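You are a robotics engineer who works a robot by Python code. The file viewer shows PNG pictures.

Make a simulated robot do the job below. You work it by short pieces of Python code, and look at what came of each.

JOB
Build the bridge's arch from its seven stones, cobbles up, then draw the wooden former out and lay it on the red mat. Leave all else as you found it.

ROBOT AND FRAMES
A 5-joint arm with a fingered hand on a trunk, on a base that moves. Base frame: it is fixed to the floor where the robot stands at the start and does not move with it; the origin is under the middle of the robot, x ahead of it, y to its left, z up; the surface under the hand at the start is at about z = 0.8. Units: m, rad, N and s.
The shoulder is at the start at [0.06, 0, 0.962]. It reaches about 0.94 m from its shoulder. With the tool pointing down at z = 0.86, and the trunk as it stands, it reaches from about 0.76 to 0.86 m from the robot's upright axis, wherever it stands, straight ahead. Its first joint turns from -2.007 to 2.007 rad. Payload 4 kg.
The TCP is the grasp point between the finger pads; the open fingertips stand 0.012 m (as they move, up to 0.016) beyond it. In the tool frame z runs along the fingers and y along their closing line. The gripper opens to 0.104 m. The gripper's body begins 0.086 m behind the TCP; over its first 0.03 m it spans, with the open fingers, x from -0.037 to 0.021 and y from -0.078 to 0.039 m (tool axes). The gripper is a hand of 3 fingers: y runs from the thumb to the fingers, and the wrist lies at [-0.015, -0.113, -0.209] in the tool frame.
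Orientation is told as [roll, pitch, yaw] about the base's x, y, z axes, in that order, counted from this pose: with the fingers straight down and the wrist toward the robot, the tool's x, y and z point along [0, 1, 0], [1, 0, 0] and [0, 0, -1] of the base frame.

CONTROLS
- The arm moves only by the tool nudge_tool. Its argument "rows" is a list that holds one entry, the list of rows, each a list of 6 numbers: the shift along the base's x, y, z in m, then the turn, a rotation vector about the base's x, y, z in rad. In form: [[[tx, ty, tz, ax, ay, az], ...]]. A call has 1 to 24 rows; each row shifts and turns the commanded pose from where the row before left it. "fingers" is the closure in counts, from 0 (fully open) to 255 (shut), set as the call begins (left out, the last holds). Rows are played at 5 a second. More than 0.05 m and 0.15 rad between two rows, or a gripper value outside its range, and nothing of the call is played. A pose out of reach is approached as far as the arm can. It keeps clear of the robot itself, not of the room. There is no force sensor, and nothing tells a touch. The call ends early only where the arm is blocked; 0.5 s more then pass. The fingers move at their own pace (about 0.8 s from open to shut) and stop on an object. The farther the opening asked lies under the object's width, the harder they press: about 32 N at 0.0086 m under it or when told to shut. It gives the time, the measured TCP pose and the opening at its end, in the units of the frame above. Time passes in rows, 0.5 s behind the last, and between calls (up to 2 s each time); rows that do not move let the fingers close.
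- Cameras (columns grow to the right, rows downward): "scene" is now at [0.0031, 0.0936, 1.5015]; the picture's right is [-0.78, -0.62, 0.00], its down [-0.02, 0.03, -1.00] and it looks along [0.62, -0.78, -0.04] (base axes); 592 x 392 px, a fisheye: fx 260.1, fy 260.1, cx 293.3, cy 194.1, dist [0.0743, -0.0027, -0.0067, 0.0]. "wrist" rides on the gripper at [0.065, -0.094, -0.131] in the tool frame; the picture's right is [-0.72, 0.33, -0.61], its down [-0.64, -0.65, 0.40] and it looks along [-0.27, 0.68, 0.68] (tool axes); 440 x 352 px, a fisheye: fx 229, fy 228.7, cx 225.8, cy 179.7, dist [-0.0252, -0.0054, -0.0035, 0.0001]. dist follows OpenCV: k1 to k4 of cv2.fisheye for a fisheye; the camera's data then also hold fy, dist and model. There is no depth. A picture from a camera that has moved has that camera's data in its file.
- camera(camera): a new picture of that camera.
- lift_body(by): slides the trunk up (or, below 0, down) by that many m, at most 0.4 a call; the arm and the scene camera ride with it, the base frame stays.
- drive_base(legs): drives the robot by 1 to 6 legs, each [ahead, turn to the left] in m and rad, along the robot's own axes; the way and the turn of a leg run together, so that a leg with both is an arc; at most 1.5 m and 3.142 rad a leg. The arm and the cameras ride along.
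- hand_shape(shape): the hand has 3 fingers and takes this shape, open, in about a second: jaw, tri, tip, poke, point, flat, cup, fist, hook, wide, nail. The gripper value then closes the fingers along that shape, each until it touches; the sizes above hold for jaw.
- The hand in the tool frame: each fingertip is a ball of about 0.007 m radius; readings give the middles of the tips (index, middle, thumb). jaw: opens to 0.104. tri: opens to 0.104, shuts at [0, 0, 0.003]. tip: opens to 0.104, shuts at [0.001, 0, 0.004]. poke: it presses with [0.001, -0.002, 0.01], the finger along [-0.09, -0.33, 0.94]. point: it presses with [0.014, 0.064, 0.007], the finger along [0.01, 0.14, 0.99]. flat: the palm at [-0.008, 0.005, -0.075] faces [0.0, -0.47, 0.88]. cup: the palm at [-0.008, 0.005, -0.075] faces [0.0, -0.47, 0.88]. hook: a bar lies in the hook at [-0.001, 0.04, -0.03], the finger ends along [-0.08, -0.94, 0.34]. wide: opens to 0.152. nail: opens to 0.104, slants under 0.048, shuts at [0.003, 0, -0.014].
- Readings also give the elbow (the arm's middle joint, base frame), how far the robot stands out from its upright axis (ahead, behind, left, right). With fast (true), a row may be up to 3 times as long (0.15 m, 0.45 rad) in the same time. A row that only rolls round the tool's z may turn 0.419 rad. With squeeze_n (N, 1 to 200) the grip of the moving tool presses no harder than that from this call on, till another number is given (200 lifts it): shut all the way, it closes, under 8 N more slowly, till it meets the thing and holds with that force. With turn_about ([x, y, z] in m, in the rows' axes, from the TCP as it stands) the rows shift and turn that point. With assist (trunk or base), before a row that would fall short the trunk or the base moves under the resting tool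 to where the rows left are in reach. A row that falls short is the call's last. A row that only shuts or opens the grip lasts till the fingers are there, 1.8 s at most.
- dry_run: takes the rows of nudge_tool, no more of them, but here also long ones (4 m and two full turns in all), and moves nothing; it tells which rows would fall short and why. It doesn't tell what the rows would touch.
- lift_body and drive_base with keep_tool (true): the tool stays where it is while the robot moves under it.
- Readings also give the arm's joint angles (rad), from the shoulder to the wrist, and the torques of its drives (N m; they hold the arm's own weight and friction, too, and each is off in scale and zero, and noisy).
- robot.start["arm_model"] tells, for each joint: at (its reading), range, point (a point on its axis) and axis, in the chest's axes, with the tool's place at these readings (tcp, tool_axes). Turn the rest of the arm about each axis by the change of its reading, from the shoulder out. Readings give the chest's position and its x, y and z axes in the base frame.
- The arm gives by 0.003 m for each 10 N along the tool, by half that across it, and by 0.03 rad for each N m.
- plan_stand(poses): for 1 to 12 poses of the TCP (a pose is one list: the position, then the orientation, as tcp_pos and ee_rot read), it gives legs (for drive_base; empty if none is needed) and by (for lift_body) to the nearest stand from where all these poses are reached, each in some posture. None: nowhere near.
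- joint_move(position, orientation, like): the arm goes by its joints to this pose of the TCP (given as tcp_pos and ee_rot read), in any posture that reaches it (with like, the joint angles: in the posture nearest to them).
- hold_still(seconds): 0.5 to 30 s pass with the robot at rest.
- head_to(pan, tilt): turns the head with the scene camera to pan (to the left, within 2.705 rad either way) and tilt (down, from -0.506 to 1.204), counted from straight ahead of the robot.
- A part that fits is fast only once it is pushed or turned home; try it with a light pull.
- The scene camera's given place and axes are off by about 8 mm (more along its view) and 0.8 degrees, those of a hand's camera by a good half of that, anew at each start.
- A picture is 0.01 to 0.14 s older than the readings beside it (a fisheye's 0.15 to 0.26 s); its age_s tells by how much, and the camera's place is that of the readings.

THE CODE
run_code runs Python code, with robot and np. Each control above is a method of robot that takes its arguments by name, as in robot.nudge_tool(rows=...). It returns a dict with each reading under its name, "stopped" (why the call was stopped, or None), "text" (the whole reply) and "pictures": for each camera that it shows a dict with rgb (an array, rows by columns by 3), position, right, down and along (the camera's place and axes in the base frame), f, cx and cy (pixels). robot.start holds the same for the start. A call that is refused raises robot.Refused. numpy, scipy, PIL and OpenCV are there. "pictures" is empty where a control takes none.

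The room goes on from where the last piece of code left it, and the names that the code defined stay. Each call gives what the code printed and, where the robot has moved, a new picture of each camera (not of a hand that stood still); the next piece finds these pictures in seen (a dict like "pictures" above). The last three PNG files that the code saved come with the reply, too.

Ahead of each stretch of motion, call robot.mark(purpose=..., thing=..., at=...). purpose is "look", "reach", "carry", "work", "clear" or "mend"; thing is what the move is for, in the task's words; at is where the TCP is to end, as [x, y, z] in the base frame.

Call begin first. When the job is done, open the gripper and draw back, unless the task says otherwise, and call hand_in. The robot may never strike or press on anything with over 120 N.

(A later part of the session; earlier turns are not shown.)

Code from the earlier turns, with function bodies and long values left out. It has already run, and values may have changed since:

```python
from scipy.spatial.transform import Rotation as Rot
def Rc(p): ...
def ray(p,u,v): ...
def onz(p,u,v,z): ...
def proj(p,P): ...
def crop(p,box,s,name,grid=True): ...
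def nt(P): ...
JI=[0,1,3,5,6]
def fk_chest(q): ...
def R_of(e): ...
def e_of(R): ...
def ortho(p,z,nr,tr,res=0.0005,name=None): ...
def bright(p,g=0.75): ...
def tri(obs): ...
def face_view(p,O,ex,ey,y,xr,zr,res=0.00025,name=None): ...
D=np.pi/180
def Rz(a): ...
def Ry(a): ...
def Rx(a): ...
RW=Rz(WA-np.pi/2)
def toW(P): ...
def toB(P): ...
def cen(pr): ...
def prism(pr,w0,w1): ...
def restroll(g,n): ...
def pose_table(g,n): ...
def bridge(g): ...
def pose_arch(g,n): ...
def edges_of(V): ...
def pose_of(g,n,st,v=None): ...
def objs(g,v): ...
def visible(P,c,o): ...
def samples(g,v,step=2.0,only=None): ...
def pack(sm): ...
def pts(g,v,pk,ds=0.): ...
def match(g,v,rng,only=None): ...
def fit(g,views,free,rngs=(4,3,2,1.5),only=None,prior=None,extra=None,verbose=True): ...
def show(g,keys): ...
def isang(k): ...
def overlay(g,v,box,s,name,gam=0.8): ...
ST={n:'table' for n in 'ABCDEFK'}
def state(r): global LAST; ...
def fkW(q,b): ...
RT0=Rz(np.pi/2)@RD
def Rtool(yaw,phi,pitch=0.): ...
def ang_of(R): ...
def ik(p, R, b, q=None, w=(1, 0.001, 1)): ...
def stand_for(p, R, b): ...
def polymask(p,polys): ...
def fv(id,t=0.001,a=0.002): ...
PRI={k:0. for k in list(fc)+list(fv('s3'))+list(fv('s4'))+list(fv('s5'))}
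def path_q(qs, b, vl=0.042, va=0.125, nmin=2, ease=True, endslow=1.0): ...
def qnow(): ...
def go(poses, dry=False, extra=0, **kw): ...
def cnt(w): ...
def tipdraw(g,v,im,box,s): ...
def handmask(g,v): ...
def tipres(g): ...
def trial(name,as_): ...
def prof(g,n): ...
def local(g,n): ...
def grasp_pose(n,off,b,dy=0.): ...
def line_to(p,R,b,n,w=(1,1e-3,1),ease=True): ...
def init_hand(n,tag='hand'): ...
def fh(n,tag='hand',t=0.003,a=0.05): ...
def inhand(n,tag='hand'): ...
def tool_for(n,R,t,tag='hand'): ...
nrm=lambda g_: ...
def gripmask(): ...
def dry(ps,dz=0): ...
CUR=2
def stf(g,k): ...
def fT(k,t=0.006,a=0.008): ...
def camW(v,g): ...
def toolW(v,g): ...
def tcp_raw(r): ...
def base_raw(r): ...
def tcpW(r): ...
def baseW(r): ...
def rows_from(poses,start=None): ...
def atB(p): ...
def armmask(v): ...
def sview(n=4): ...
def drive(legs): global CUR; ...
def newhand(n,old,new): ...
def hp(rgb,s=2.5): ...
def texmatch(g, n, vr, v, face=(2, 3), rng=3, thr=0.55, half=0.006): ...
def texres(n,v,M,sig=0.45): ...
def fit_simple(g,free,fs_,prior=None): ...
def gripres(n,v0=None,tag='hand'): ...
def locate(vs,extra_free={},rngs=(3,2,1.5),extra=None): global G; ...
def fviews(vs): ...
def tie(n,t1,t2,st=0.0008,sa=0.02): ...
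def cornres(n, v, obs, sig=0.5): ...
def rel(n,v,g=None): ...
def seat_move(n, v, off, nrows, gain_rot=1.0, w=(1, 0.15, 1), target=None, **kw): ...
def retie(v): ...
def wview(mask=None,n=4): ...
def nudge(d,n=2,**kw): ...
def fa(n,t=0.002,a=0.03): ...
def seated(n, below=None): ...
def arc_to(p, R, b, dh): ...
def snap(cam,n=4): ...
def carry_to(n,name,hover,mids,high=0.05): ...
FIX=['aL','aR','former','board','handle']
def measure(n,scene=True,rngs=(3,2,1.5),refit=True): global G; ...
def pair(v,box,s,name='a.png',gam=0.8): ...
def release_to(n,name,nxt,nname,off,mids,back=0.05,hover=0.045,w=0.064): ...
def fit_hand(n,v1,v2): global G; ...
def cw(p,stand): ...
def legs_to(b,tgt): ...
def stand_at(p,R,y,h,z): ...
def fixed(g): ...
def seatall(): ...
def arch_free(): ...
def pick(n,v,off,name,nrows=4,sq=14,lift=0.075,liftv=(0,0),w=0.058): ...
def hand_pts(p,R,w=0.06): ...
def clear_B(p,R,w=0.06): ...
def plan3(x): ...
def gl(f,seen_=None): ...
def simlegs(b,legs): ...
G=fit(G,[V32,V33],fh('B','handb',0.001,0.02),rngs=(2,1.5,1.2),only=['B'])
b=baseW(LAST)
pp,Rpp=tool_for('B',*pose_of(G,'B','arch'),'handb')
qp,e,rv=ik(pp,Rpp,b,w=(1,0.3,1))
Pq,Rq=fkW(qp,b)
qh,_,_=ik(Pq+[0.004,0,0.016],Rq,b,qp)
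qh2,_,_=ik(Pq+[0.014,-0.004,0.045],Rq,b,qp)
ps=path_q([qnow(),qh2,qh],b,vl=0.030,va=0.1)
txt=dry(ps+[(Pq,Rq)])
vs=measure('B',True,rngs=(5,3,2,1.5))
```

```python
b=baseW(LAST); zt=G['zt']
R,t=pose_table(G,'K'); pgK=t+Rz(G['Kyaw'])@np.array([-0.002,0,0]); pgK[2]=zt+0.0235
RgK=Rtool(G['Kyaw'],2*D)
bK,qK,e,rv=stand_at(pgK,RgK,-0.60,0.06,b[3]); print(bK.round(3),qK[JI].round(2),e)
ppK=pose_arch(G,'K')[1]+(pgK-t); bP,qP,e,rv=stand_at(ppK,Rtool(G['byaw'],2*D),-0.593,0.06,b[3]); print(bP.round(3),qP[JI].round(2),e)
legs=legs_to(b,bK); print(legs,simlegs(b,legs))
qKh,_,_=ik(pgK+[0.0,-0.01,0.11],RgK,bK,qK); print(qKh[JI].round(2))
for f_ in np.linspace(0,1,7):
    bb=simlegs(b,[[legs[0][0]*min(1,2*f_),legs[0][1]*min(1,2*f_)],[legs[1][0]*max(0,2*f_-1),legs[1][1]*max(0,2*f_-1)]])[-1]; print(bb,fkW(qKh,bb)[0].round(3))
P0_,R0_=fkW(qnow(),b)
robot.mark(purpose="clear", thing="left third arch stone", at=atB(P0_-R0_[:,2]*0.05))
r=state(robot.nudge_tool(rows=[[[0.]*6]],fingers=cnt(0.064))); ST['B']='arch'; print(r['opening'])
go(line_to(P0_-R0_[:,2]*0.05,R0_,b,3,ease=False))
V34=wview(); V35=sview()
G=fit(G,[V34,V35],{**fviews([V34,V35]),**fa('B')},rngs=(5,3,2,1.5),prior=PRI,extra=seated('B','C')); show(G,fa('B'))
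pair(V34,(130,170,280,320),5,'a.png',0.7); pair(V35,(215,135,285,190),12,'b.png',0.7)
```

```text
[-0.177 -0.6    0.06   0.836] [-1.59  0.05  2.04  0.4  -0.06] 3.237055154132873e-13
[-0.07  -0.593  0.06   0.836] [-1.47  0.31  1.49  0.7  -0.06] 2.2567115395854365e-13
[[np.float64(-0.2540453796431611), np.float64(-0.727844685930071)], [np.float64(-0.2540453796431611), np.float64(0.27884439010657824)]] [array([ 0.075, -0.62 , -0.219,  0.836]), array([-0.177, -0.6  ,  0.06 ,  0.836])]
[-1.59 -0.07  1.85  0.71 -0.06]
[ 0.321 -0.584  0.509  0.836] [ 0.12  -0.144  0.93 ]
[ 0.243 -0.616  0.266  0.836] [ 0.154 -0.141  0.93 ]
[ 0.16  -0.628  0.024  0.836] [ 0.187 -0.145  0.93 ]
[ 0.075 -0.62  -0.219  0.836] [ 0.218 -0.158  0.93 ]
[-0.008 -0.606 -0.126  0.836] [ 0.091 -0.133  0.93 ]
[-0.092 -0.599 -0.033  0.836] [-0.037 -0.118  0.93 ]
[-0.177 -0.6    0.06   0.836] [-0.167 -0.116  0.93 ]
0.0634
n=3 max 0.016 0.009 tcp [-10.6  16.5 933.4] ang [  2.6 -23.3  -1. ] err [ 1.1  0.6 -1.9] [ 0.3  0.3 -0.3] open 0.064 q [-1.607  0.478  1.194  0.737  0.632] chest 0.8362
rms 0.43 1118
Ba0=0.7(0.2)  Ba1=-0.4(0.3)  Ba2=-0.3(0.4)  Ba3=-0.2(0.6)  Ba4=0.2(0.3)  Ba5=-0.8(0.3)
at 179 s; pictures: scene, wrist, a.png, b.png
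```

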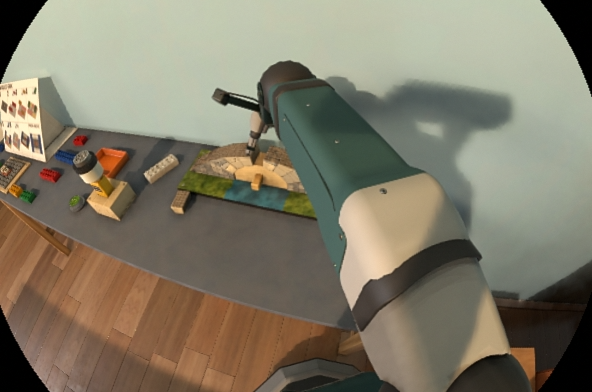

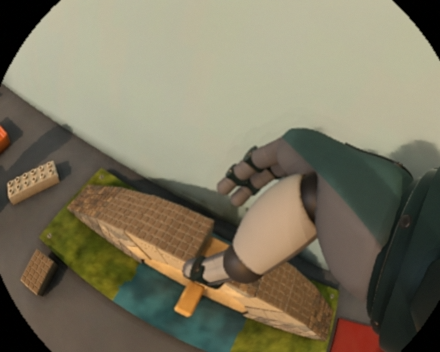

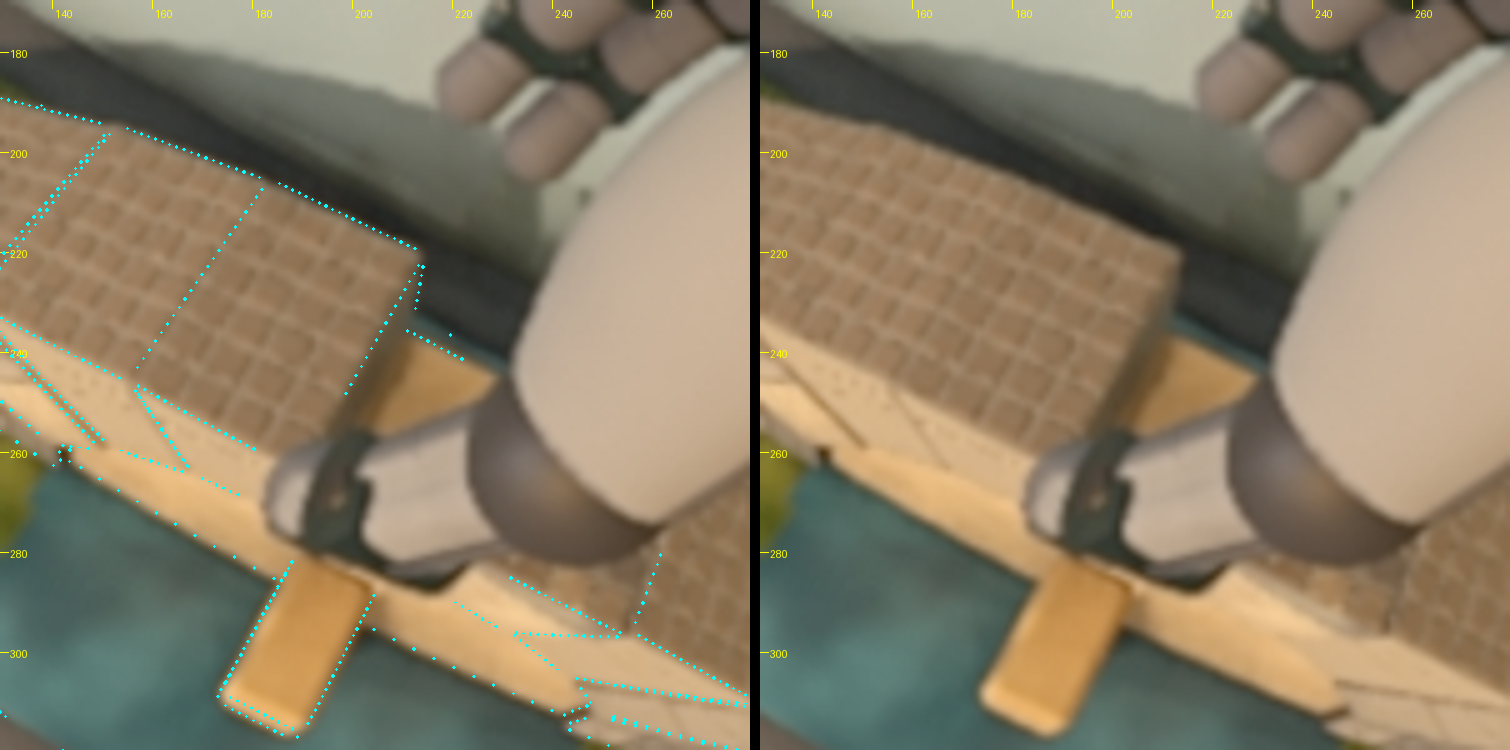

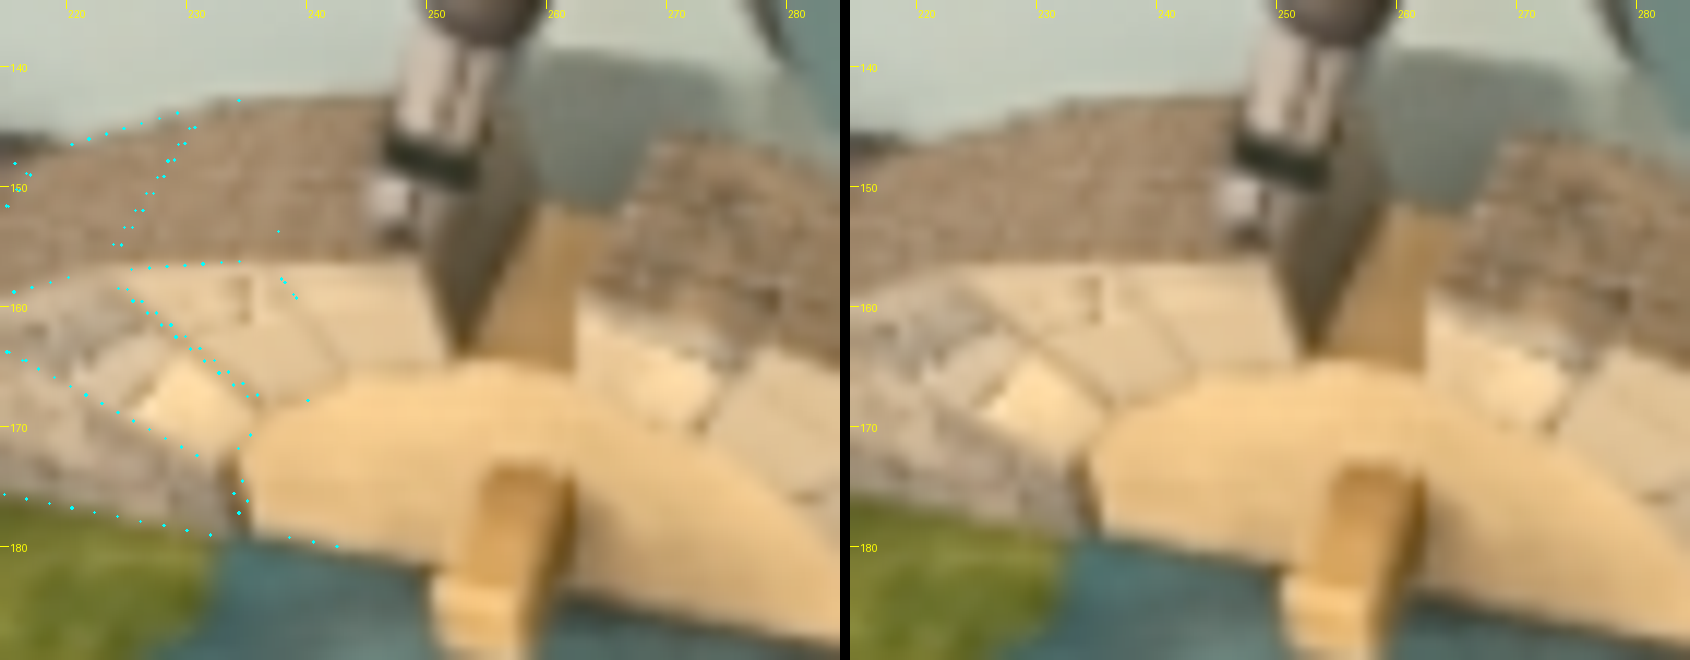

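```python
b=baseW(LAST)
bK,qK,e,rv=stand_at(pgK,RgK,-0.615,0.02,b[3]); legs=legs_to(b,bK); print(bK.round(3),qK[JI].round(2),legs)
qKh,_,_=ik(pgK+[0.0,-0.012,0.105],RgK,bK,qK)
qs_=qnow(); qm=qs_*0.65+qKh*0.35; Pm,Rm_=fkW(qm,b); qm,_,_=ik(np.array([Pm[0],Pm[1],0.945]),Rm_,b,qm,w=(1,1,1))
ps=path_q([qs_,qm,qKh],b,vl=0.04,va=0.12); print(np.array([p_ for p_,_ in ps]).round(3))
txt=dry(ps); print(txt)
if 'every row' in txt:
    robot.mark(purpose="reach", thing="keystone", at=atB(pgK))
    r=go(ps,fingers=cnt(0.060))
    r=drive(legs)
    V36=sview(); V37=wview()
    G=fit(G,[V36,V37],{**fT(CUR),**fviews([V36,V37]),'Kx':0.002,'Ky':0.002,'Kyaw':0.03},rngs=(5,3,2,1.5),prior=PRI); show(G,{**fT(CUR),**fv(V37['id']),'Kx':0,'Ky':0,'Kyaw':0})
    print(baseW(LAST)); pair(V37,(160,30,360,330),4,'a.png',0.7); pair(V36,(240,140,400,240),5,'b.png',0.7)
```

```text
[-0.176 -0.615  0.02   0.836] [-1.63  0.09  1.99  0.41 -0.06] [[np.float64(-0.2532301033657257), np.float64(-0.6479709648192243)], [np.float64(-0.2532301033657257), np.float64(0.15897066899573148)]]
[[-0.004  0.004  0.938]
 [ 0.01  -0.019  0.943]
 [ 0.026 -0.042  0.945]
 [ 0.042 -0.066  0.944]
 [ 0.058 -0.09   0.941]
 [ 0.075 -0.114  0.935]
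 [ 0.089 -0.133  0.929]
 [ 0.096 -0.142  0.925]]
every row is in reach
n=8 max 0.030 0.106 tcp [  95.8 -144.6  926.1] ang [35.   1.9  0.1] err [ 0.1 -2.8  1.1] [0.1 0.  0. ] open 0.0591 q [-1.628 -0.023  1.813  0.705 -0.056] chest 0.8362
stand 12 [-0.1762 -0.6146  0.02    0.8372] None open 0.0591
rms 0.425 412
T12x=-2.0(1.7)  T12y=-0.0(1.2)  T12yaw=-0.2(0.2)  w86_0=0.1(1.0)  w86_1=0.0(1.0)  w86_2=0.1(0.6)  w86_3=0.0(0.1)  w86_4=-0.1(0.1)  w86_5=-0.0(0.1)  Kx=-166.2(0.3)  Ky=-105.6(0.3)  Kyaw=7.1(0.5)
[-0.17344983 -0.61459201  0.01796024  0.8372    ]
at 184 s; pictures: scene, wrist, a.png, b.png
```

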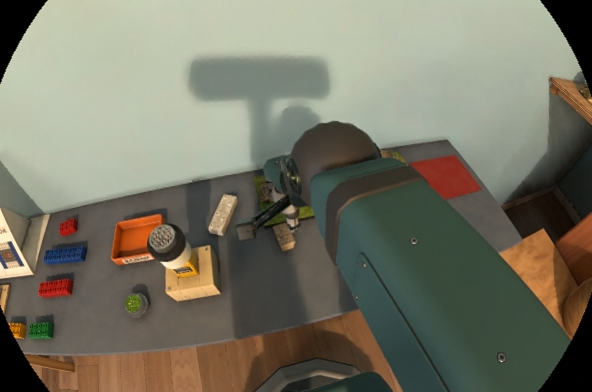

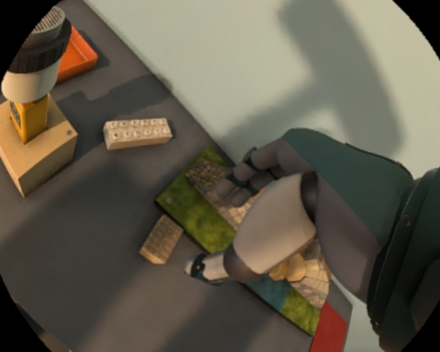

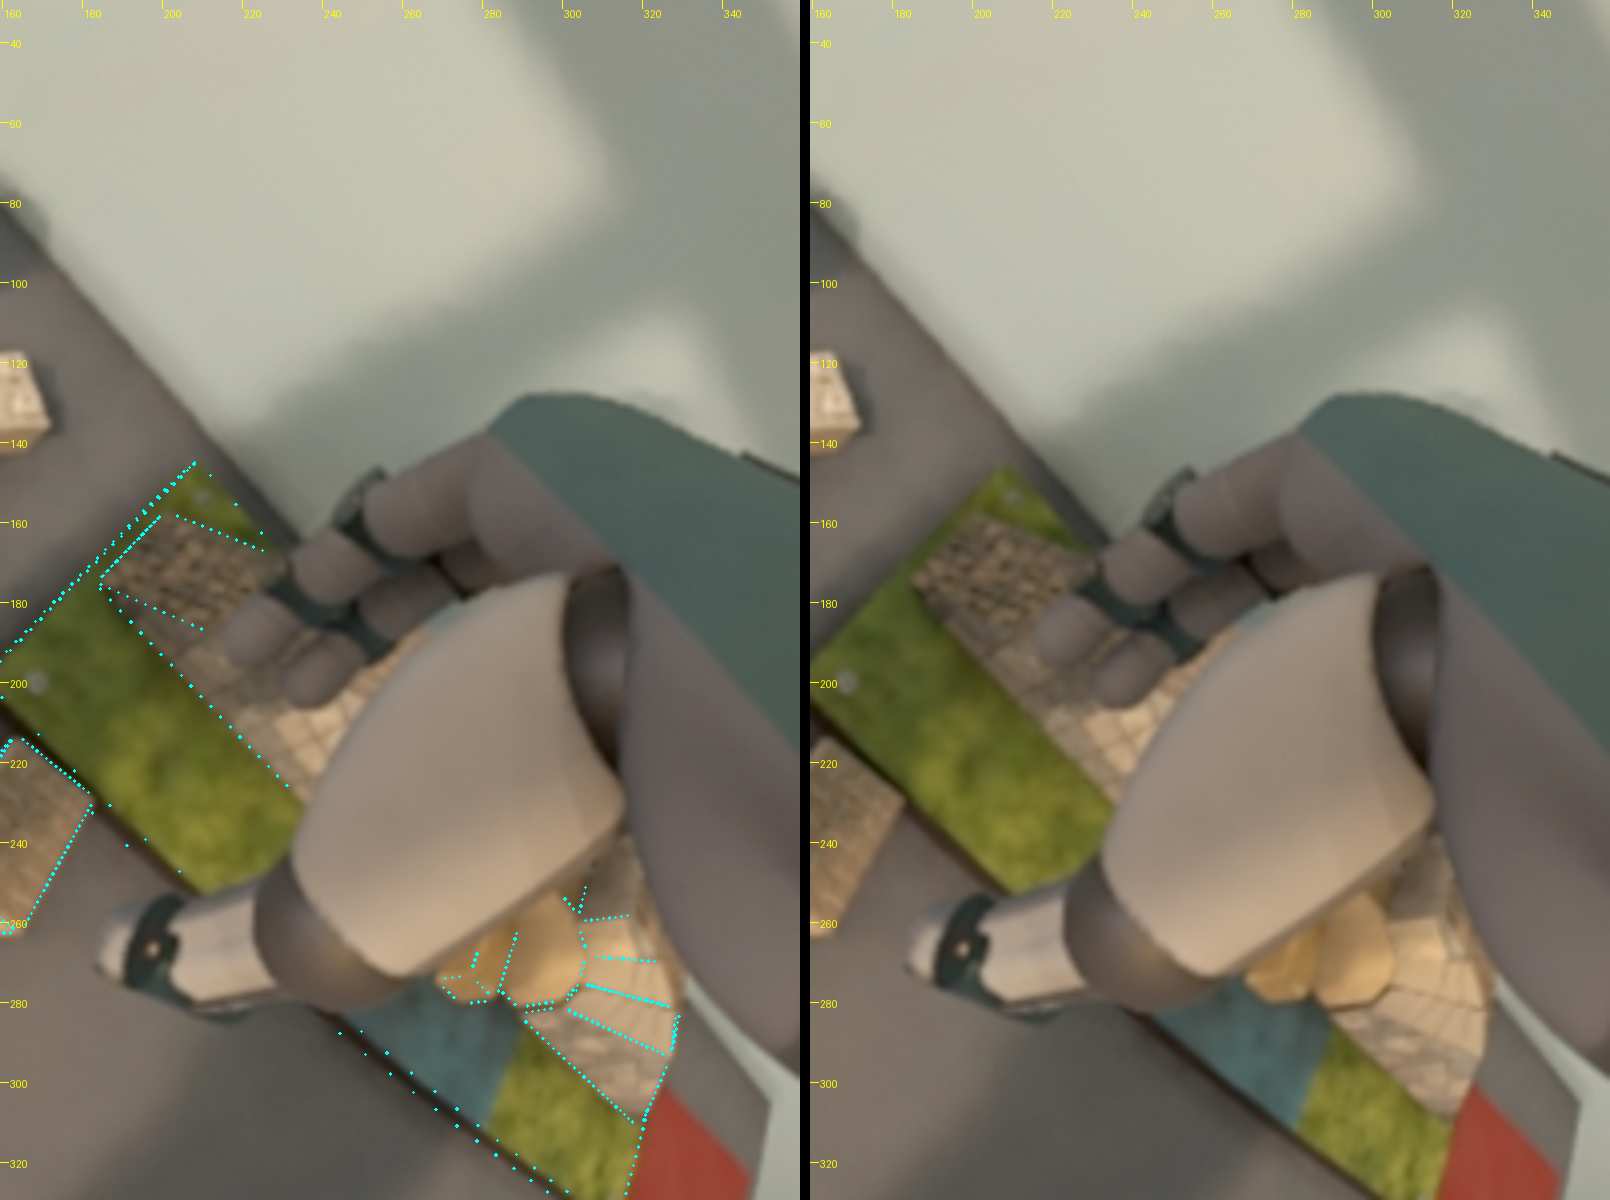

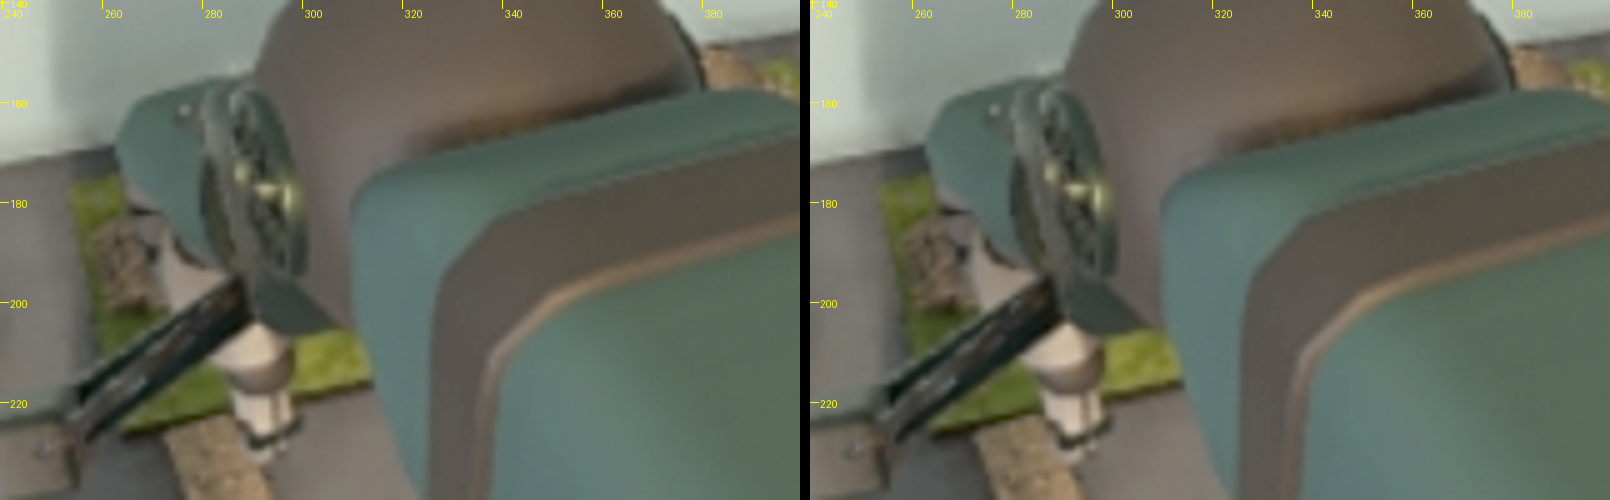

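```python
b=baseW(LAST)
R,t=pose_table(G,'K'); pgK=t+Rz(G['Kyaw'])@np.array([-0.002,-0.0008,0]); pgK[2]=zt+0.0235
qg,e,rv=ik(pgK,Rtool(G['Kyaw'],2*D),b,qnow()); Pg,Rg=fkW(qg,b); print(ang_of(Rg)/D)
Rt,pt=toolW(V37,G); p0,R0=tcpW(LAST); print((Pg-pt)*1000,(p0-pt)*1000)
tg=p0+(Pg-pt)
q1_,_,_=ik(tg+[0,0,0.035],Rg,b,qg); q2_,_,_=ik(tg,Rg,b,qg); q15,_,_=ik(tg+[0,0,0.015],Rg,b,qg)
ps=path_q([qnow(),q1_,q15,q2_],b,vl=0.022,va=0.1); print(np.array([p_ for p_,_ in ps]).round(4))
robot.mark(purpose="reach", thing="keystone", at=atB(Pg))
go(ps)
V38=wview()
G=fit(G,[V38],{**fviews([V38])},rngs=(5,3,2,1.5),prior=PRI); show(G,fv(V38['id']))
Rt,pt=toolW(V38,G); print('tcp-target',(Rz(-G['Kyaw'])@(pt-Pg)*1000).round(1))
pair(V38,(150,150,280,300),6,'a.png',0.7)
```

```text
[7.11952766e+00 1.85135856e+00 6.36115906e-09]
[  -3.33178722    9.81718233 -106.44437775] [ 1.27784857 -1.89210807  0.32677899]
[[-0.1646 -0.116   0.917 ]
 [-0.1656 -0.1126  0.8985]
 [-0.1664 -0.1102  0.8798]
 [-0.1668 -0.1087  0.8609]
 [-0.1668 -0.1085  0.8421]
 [-0.1668 -0.1085  0.827 ]
 [-0.1668 -0.1085  0.8204]]
n=7 max 0.019 0.002 tcp [-166.  -108.5  823.7] ang [6.9 1.9 0.4] err [0.8 0.1 3.3] [ 0.4  0.1 -0.2] open 0.0589 q [-1.632  0.084  1.997  0.408 -0.052] chest 0.8375
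rms 0.432 222
w87_0=-0.5(0.3)  w87_1=1.4(0.4)  w87_2=-0.9(0.5)  w87_3=-0.1(0.1)  w87_4=-0.1(0.1)  w87_5=-0.1(0.1)
tcp-target [1.8 0.2 2.3]
at 186 s; pictures: scene, wrist, a.png
```

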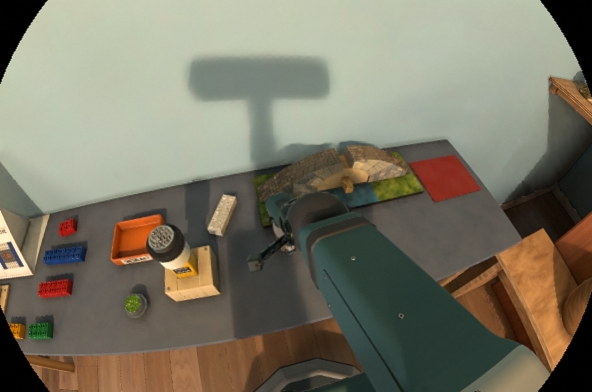

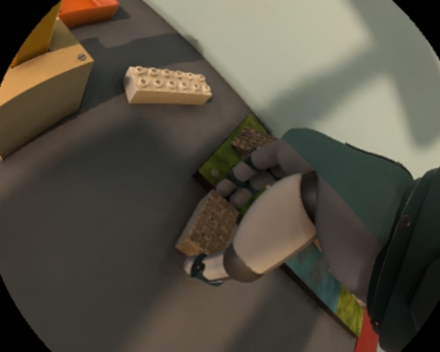

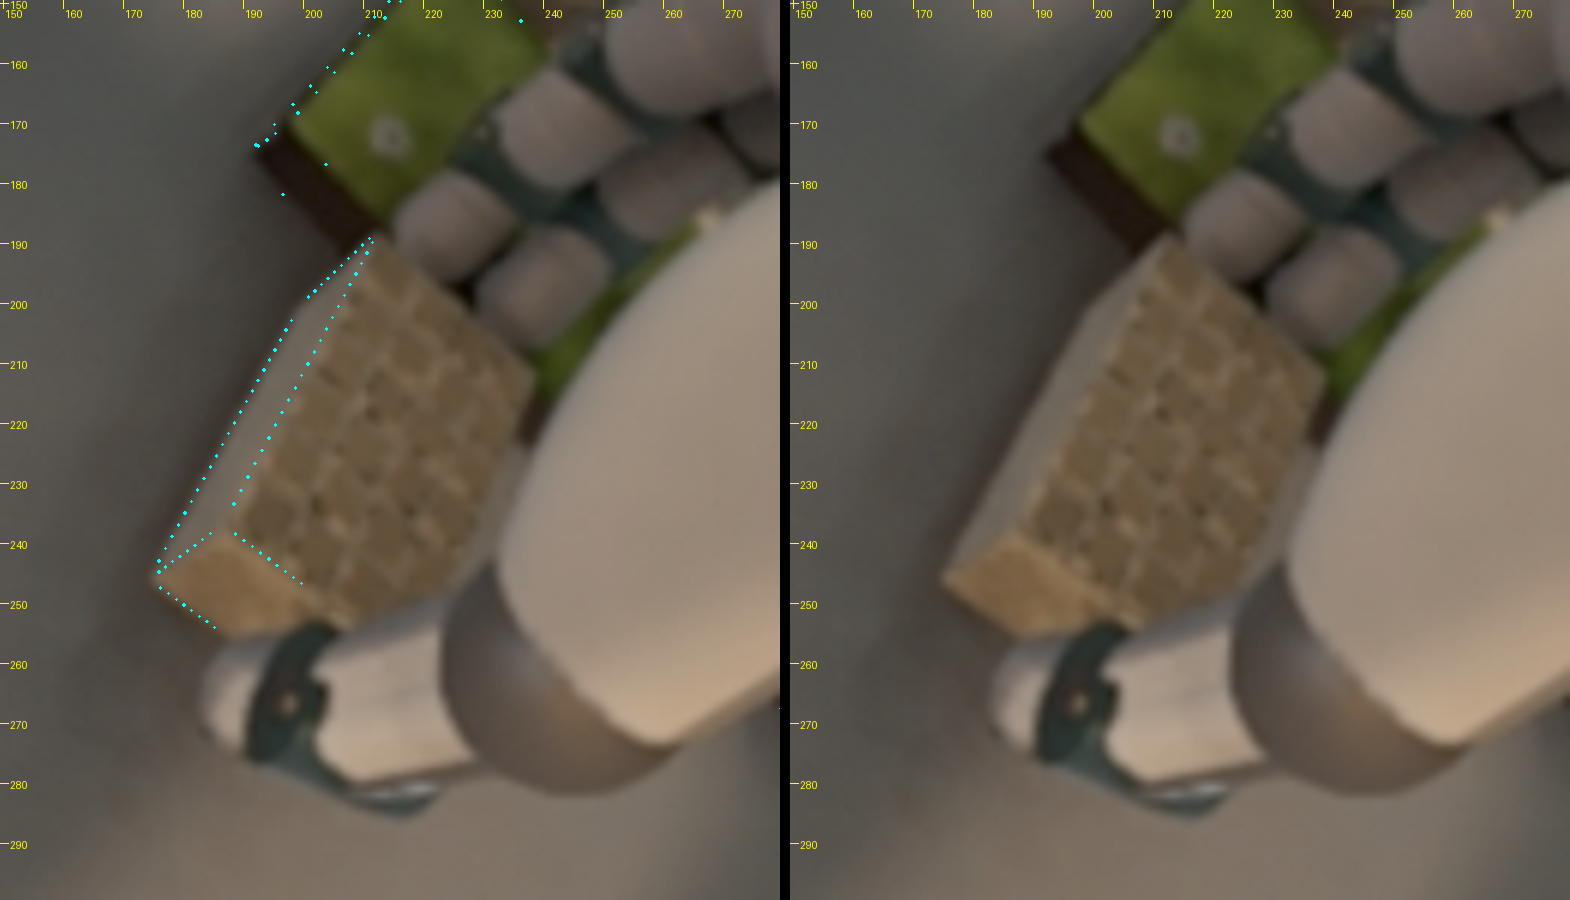

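```python
print(LAST['text']); b=baseW(LAST); print(fkW(qnow(),b)[0],q2_[JI].round(3),qnow()[JI])
cam=camW(V38,G); print(Rt.T@(pose_table(G,'K')[1]-pt)*1000)
for t_ in LAST['fingertips']: print(((pt+Rt@np.array(t_))-[0,0,zt]).round(4), proj(cam,pt+Rt@np.array(t_)).round(1))
print(Rt.T@(pose_table(G,'K')[1]-pt))
```

```text
clock: 186.1
tcp_pos: [0.4593, -0.7217, 0.8237]
ee_rot: [-0.033, -0.007, -0.145]
opening: 0.0589
shape: jaw
fingertips: [[0.0057, 0.0375, 0.0041], [-0.011, 0.0373, 0.0036], [-0.0002, -0.0375, 0.003]]
joint angles: [-1.632, 0.084, 0.0, 1.997, 0.0, 0.408, -0.052]
joint torques: [-0.94, -7.01, -0.66, -2.85, 0.04, 0.41, -0.05]
elbow: [0.0225, -0.6536, 1.1711]
joints allow a turn about the tool's z of: [0.0, 0.0]
trunk travel left (down, up): [-0.35, 0.64]
robot x, y, heading: [-0.0279, -0.5857, -1.818]
stands out: [0.286, 0.286, 0.576, 0.326]
chest position: [-0.0277, -0.5816, 0.8375]
chest axes: [[-0.245, -0.9695, 0.0], [0.9695, -0.245, 0.0005], [-0.0005, 0.0001, 1.0]]
head pan, tilt: [1.3, 0.902]
[-0.16694147 -0.10894433  0.82320336] [-1.632  0.089  1.996  0.41  -0.056] [-1.632  0.084  1.997  0.408 -0.052]
[ 0.24546977  0.44823283 12.84242165]
[-0.1763 -0.0695  0.0218] [224.3 187. ]
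[-0.1597 -0.0678  0.0229] [238.2 199. ]
[-0.1615 -0.1433  0.0224] [194.8 265.3]
[0.00024547 0.00044823 0.01284242]
at 186 s; pictures: none, as the robot has not moved
```

```python
dW=Rz(G['Kyaw'])@np.array([-0.0015,-0.003,0]); dB=RW@dW
r=state(robot.nudge_tool(rows=[[list(np.r_[dB,0,0,0]),[0.]*6,[0.]*6]],fingers=255,squeeze_n=14)); print(r['text'])
V39=wview('grip'); n='K'
G=fit(G,[V39],fviews([V39]),rngs=(5,3,2,1.5),prior=PRI,only=FIX+['A','B','C']); show(G,fv(V39['id']))
R,t=pose_table(G,n); Rt,pt=toolW(V39,G); print('tcp',pt-[0,0,zt]); t=t+Rz(G['Kyaw'])@np.array([0,-0.002,0]); d=np.r_[Rt.T@(t-pt),Rot.from_matrix((Rt@RT0.T).T@R).as_rotvec()]
for i in range(6): G[n+'hand%d'%i]=d[i]
ST[n]='hand'; V39['state'][n]='hand'; show(G,fh(n))
G=fit(G,[V39],fh(n,t=0.002,a=0.04),rngs=(3,2,1.5),only=['K'],extra=gripres(n,V39)); show(G,fh(n))
pair(V39,(160,165,260,285),8,'a.png',0.7)
```

```text
clock: 187.2
tcp_pos: [0.4572, -0.7198, 0.8229]
ee_rot: [-0.032, -0.013, -0.146]
opening: 0.0492
shape: jaw
fingertips: [[0.0049, 0.0361, 0.0039], [-0.011, 0.031, 0.0036], [-0.0001, -0.0292, 0.0037]]
joint angles: [-1.634, 0.075, 0.0, 2.009, 0.0, 0.398, -0.049]
joint torques: [-0.35, -7.31, -0.38, -2.12, 0.04, 0.68, -0.1]
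elbow: [0.0195, -0.6525, 1.1725]
joints allow a turn about the tool's z of: [0.0, 0.0]
trunk travel left (down, up): [-0.35, 0.64]
robot x, y, heading: [-0.0279, -0.5857, -1.818]
stands out: [0.286, 0.286, 0.571, 0.326]
chest position: [-0.0274, -0.5817, 0.8372]
chest axes: [[-0.2449, -0.9695, 0.0], [0.9695, -0.2449, 0.0001], [-0.0001, 0.0, 1.0]]
head pan, tilt: [1.3, 0.902]
rms 0.439 155
w88_0=0.4(0.4)  w88_1=0.5(0.6)  w88_2=-0.3(0.6)  w88_3=-0.0(0.1)  w88_4=-0.0(0.1)  w88_5=-0.1(0.1)
tcp [-0.16702429 -0.10836888  0.02592373]
Khand0=-0.8(0.0)  Khand1=0.5(0.0)  Khand2=13.0(0.0)  Khand3=-0.8(0.0)  Khand4=1.7(0.0)  Khand5=0.4(0.0)
rms 0.459 93
Khand0=-1.6(0.2)  Khand1=1.1(0.3)  Khand2=12.8(0.4)  Khand3=-1.2(0.6)  Khand4=4.4(0.5)  Khand5=-0.1(0.4)
at 187 s; pictures: scene, wrist, a.png
```

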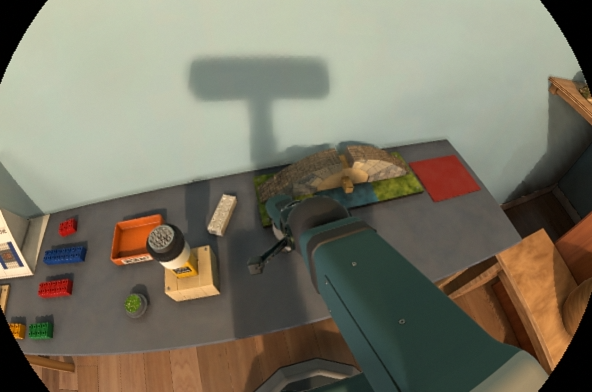

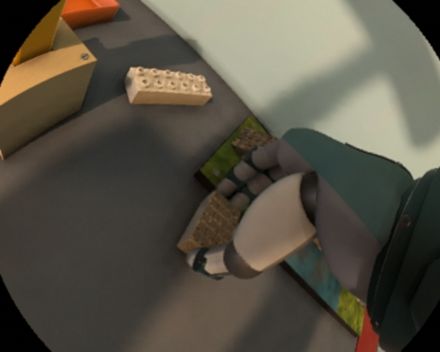

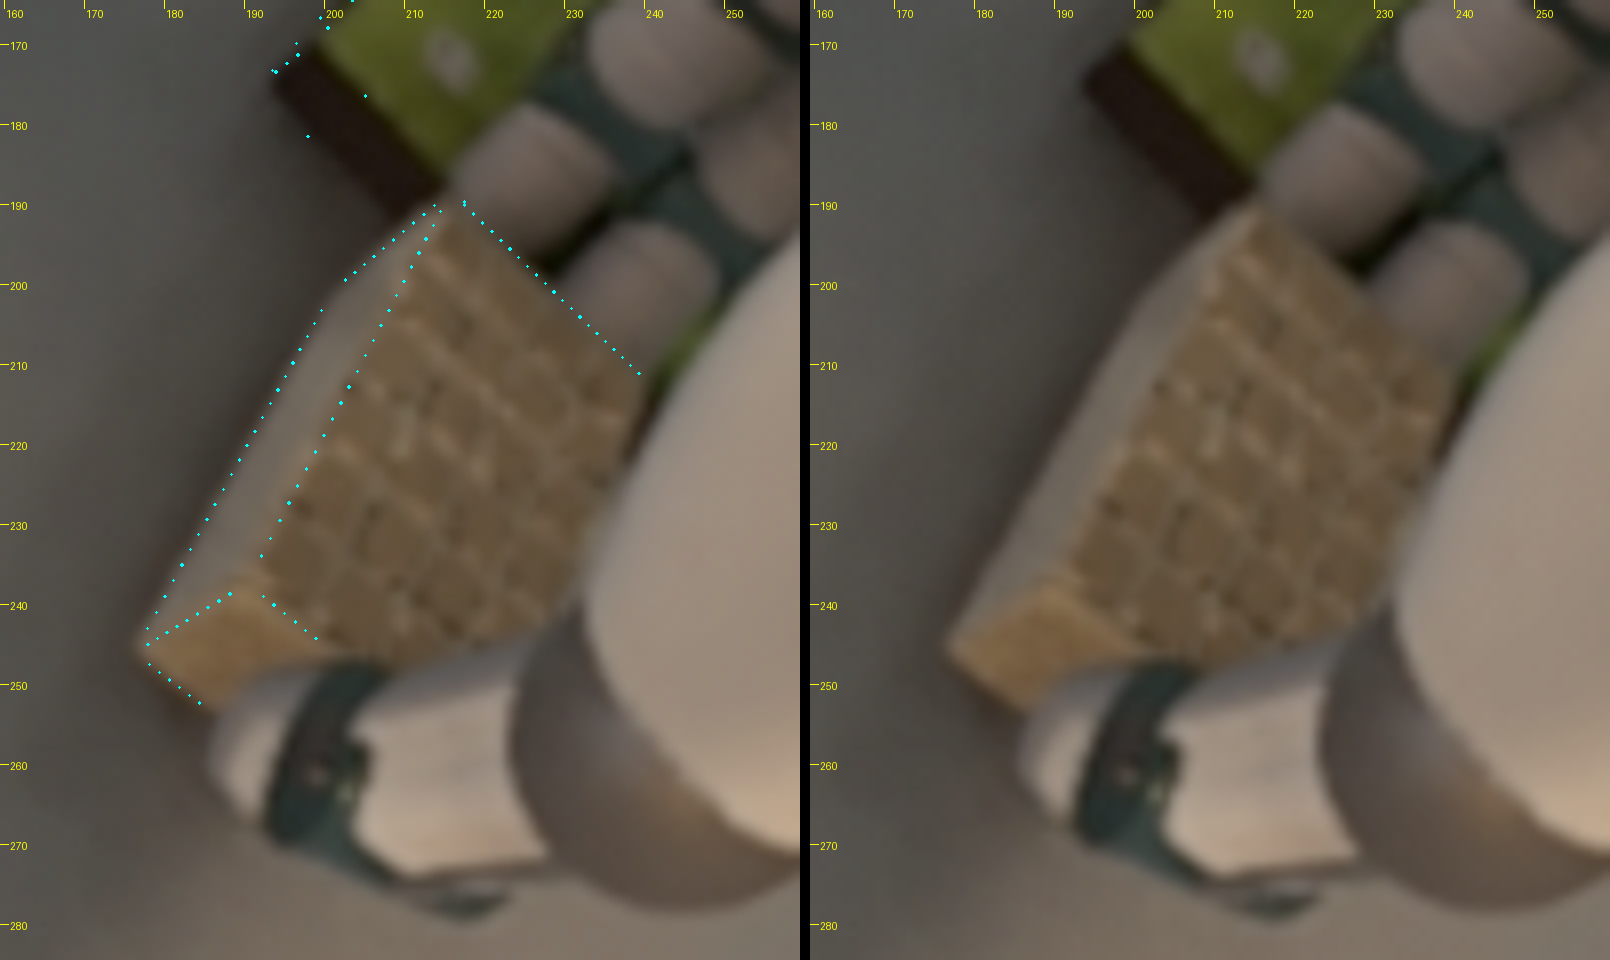

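```python
ppK,_=tool_for('K',*pose_arch(G,'K'))
robot.mark(purpose="carry", thing="keystone", at=atB(ppK))
r=state(robot.nudge_tool(rows=[[[0,0,0.002,0,0,0],[0,0,0.002,0,0,0],[0,0,0.003,0,0,0]]])); print(r['text'])
V40=wview('grip')
newhand('K','hand','handb'); V40['state']['K']='handb'
G=fit(G,[V40],fh('K','handb',0.002,0.04),rngs=(3,2,1.5,1.2),only=['K'],extra=gripres('K',None,'handb')); show(G,fh('K','handb'))
pair(V40,(160,165,260,285),8,'a.png',0.7)
```

```text
clock: 188.1
tcp_pos: [0.4567, -0.719, 0.8278]
ee_rot: [-0.03, 0.001, -0.144]
opening: 0.0445
shape: jaw
fingertips: [[0.0062, 0.0304, 0.0042], [-0.011, 0.031, 0.0036], [0.0, -0.0287, 0.0026]]
joint angles: [-1.635, 0.073, 0.0, 1.997, 0.0, 0.426, -0.051]
joint torques: [-0.05, -13.22, -0.37, -7.6, 0.09, -0.49, 0.03]
elbow: [0.0174, -0.654, 1.1733]
joints allow a turn about the tool's z of: [0.0, 0.0]
trunk travel left (down, up): [-0.35, 0.64]
robot x, y, heading: [-0.0279, -0.5857, -1.818]
stands out: [0.286, 0.286, 0.569, 0.326]
chest position: [-0.0272, -0.5817, 0.8372]
chest axes: [[-0.2448, -0.9696, 0.0], [0.9696, -0.2448, -0.0001], [0.0001, 0.0, 1.0]]
head pan, tilt: [1.3, 0.902]
rms 0.426 89
Khandb0=-1.0(0.3)  Khandb1=0.7(0.5)  Khandb2=11.3(0.7)  Khandb3=0.8(0.9)  Khandb4=5.9(0.5)  Khandb5=-0.5(0.5)
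at 188 s; pictures: scene, wrist, a.png
```

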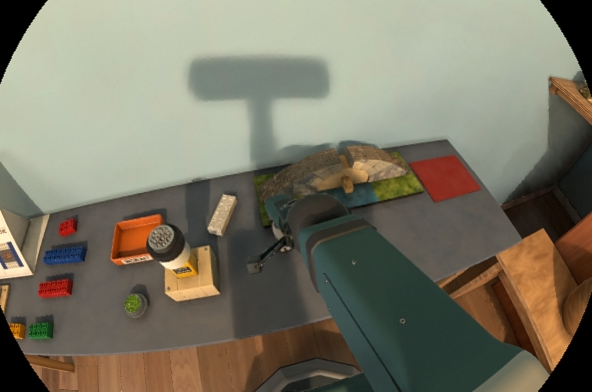

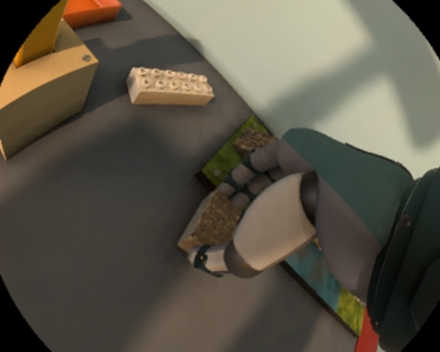

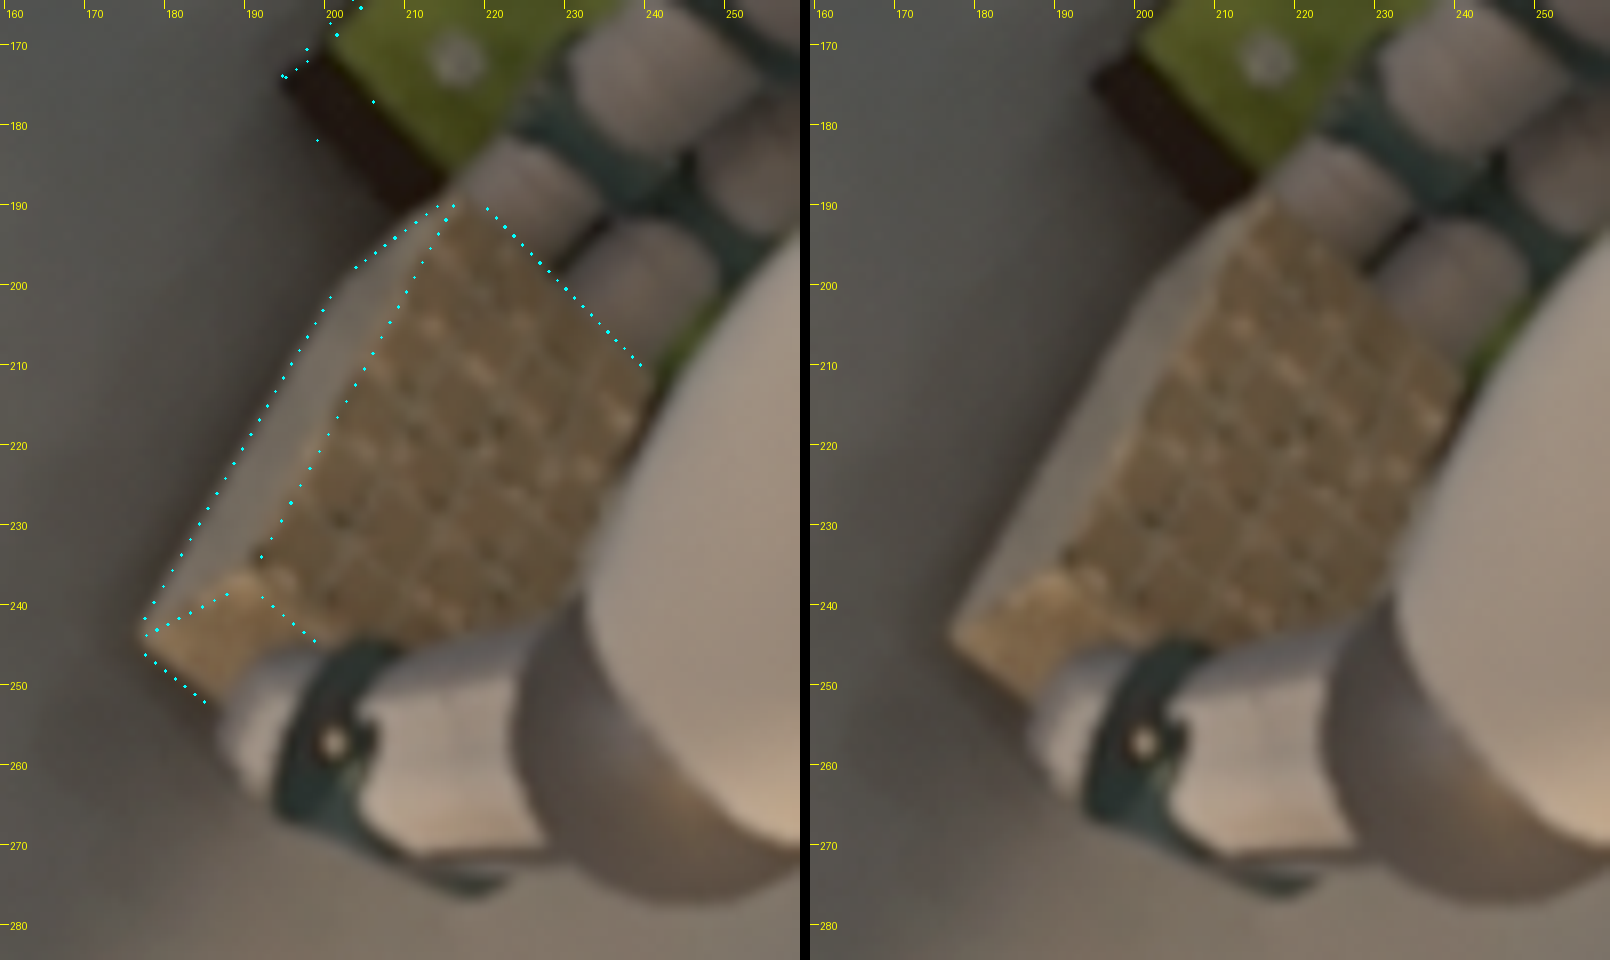

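```python
b=baseW(LAST)
ppK,RppK=tool_for('K',*pose_arch(G,'K'),'handb'); print(ppK,ang_of(RppK)/D)
RppK0=Rtool(G['byaw']+0.2*D,ang_of(RppK)[1]-0.4*D)
d_,bP,qP,e,rv=stand_for(ppK,RppK0,b); print(d_,bP.round(3),qP[JI].round(2),e,rv/D)
qPh,_,_=ik(ppK+[0,-0.03,0.055],RppK0,bP,qP); print(qPh[JI].round(2),fkW(qPh,b)[0])
qs_=qnow(); P0_,R0_=fkW(qs_,b)
qa,_,_=ik(P0_+[0.003,0.002,0.05],R0_,b,qs_)
ps=path_q([qs_,qa,qPh],b,vl=0.032,va=0.1); print(np.array([p_ for p_,_ in ps]).round(3))
txt=dry(ps); print(txt)
if 'every row' in txt:
    go(ps)
    V41=wview('grip')
    G=fit(G,[V41],fh('K','handb',0.002,0.04),rngs=(2,1.5,1.2),only=['K'],extra=gripres('K',None,'handb')); show(G,fh('K','handb'))
    pair(V41,(160,165,260,285),8,'a.png',0.7)
```

```text
[0.00104975 0.01632672 0.89658316] [ 0.90124175  5.94544474 -0.85166178]
0.0496098701665178 [-0.124 -0.614  0.018  0.837] [-1.44  0.39  1.37  0.73 -0.16] 2.579974657002051e-13 [ 2.31689823e-09 -1.17505494e-02  8.23485853e-09]
[-1.43  0.29  1.36  0.84 -0.17] [-0.04855212 -0.01456424  0.95158316]
[[-0.168 -0.113  0.843]
 [-0.166 -0.111  0.873]
 [-0.159 -0.101  0.901]
 [-0.145 -0.087  0.924]
 [-0.125 -0.07   0.94 ]
 [-0.102 -0.052  0.949]
 [-0.077 -0.034  0.953]
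 [-0.057 -0.021  0.952]
 [-0.049 -0.015  0.952]]
every row is in reach
n=9 max 0.030 0.026 tcp [-47.6 -13.7 952.1] ang [0.6 5.9 0.1] err [0.9 0.8 0.5] [ 0.1 -0.1  0.1] open 0.0441 q [-1.431  0.288  1.361  0.836 -0.169] chest 0.8372
rms 0.364 89
Khandb0=-0.7(0.3)  Khandb1=0.8(0.5)  Khandb2=10.2(0.8)  Khandb3=-0.6(0.7)  Khandb4=6.1(0.5)  Khandb5=-1.8(0.4)
at 190 s; pictures: scene, wrist, a.png
```

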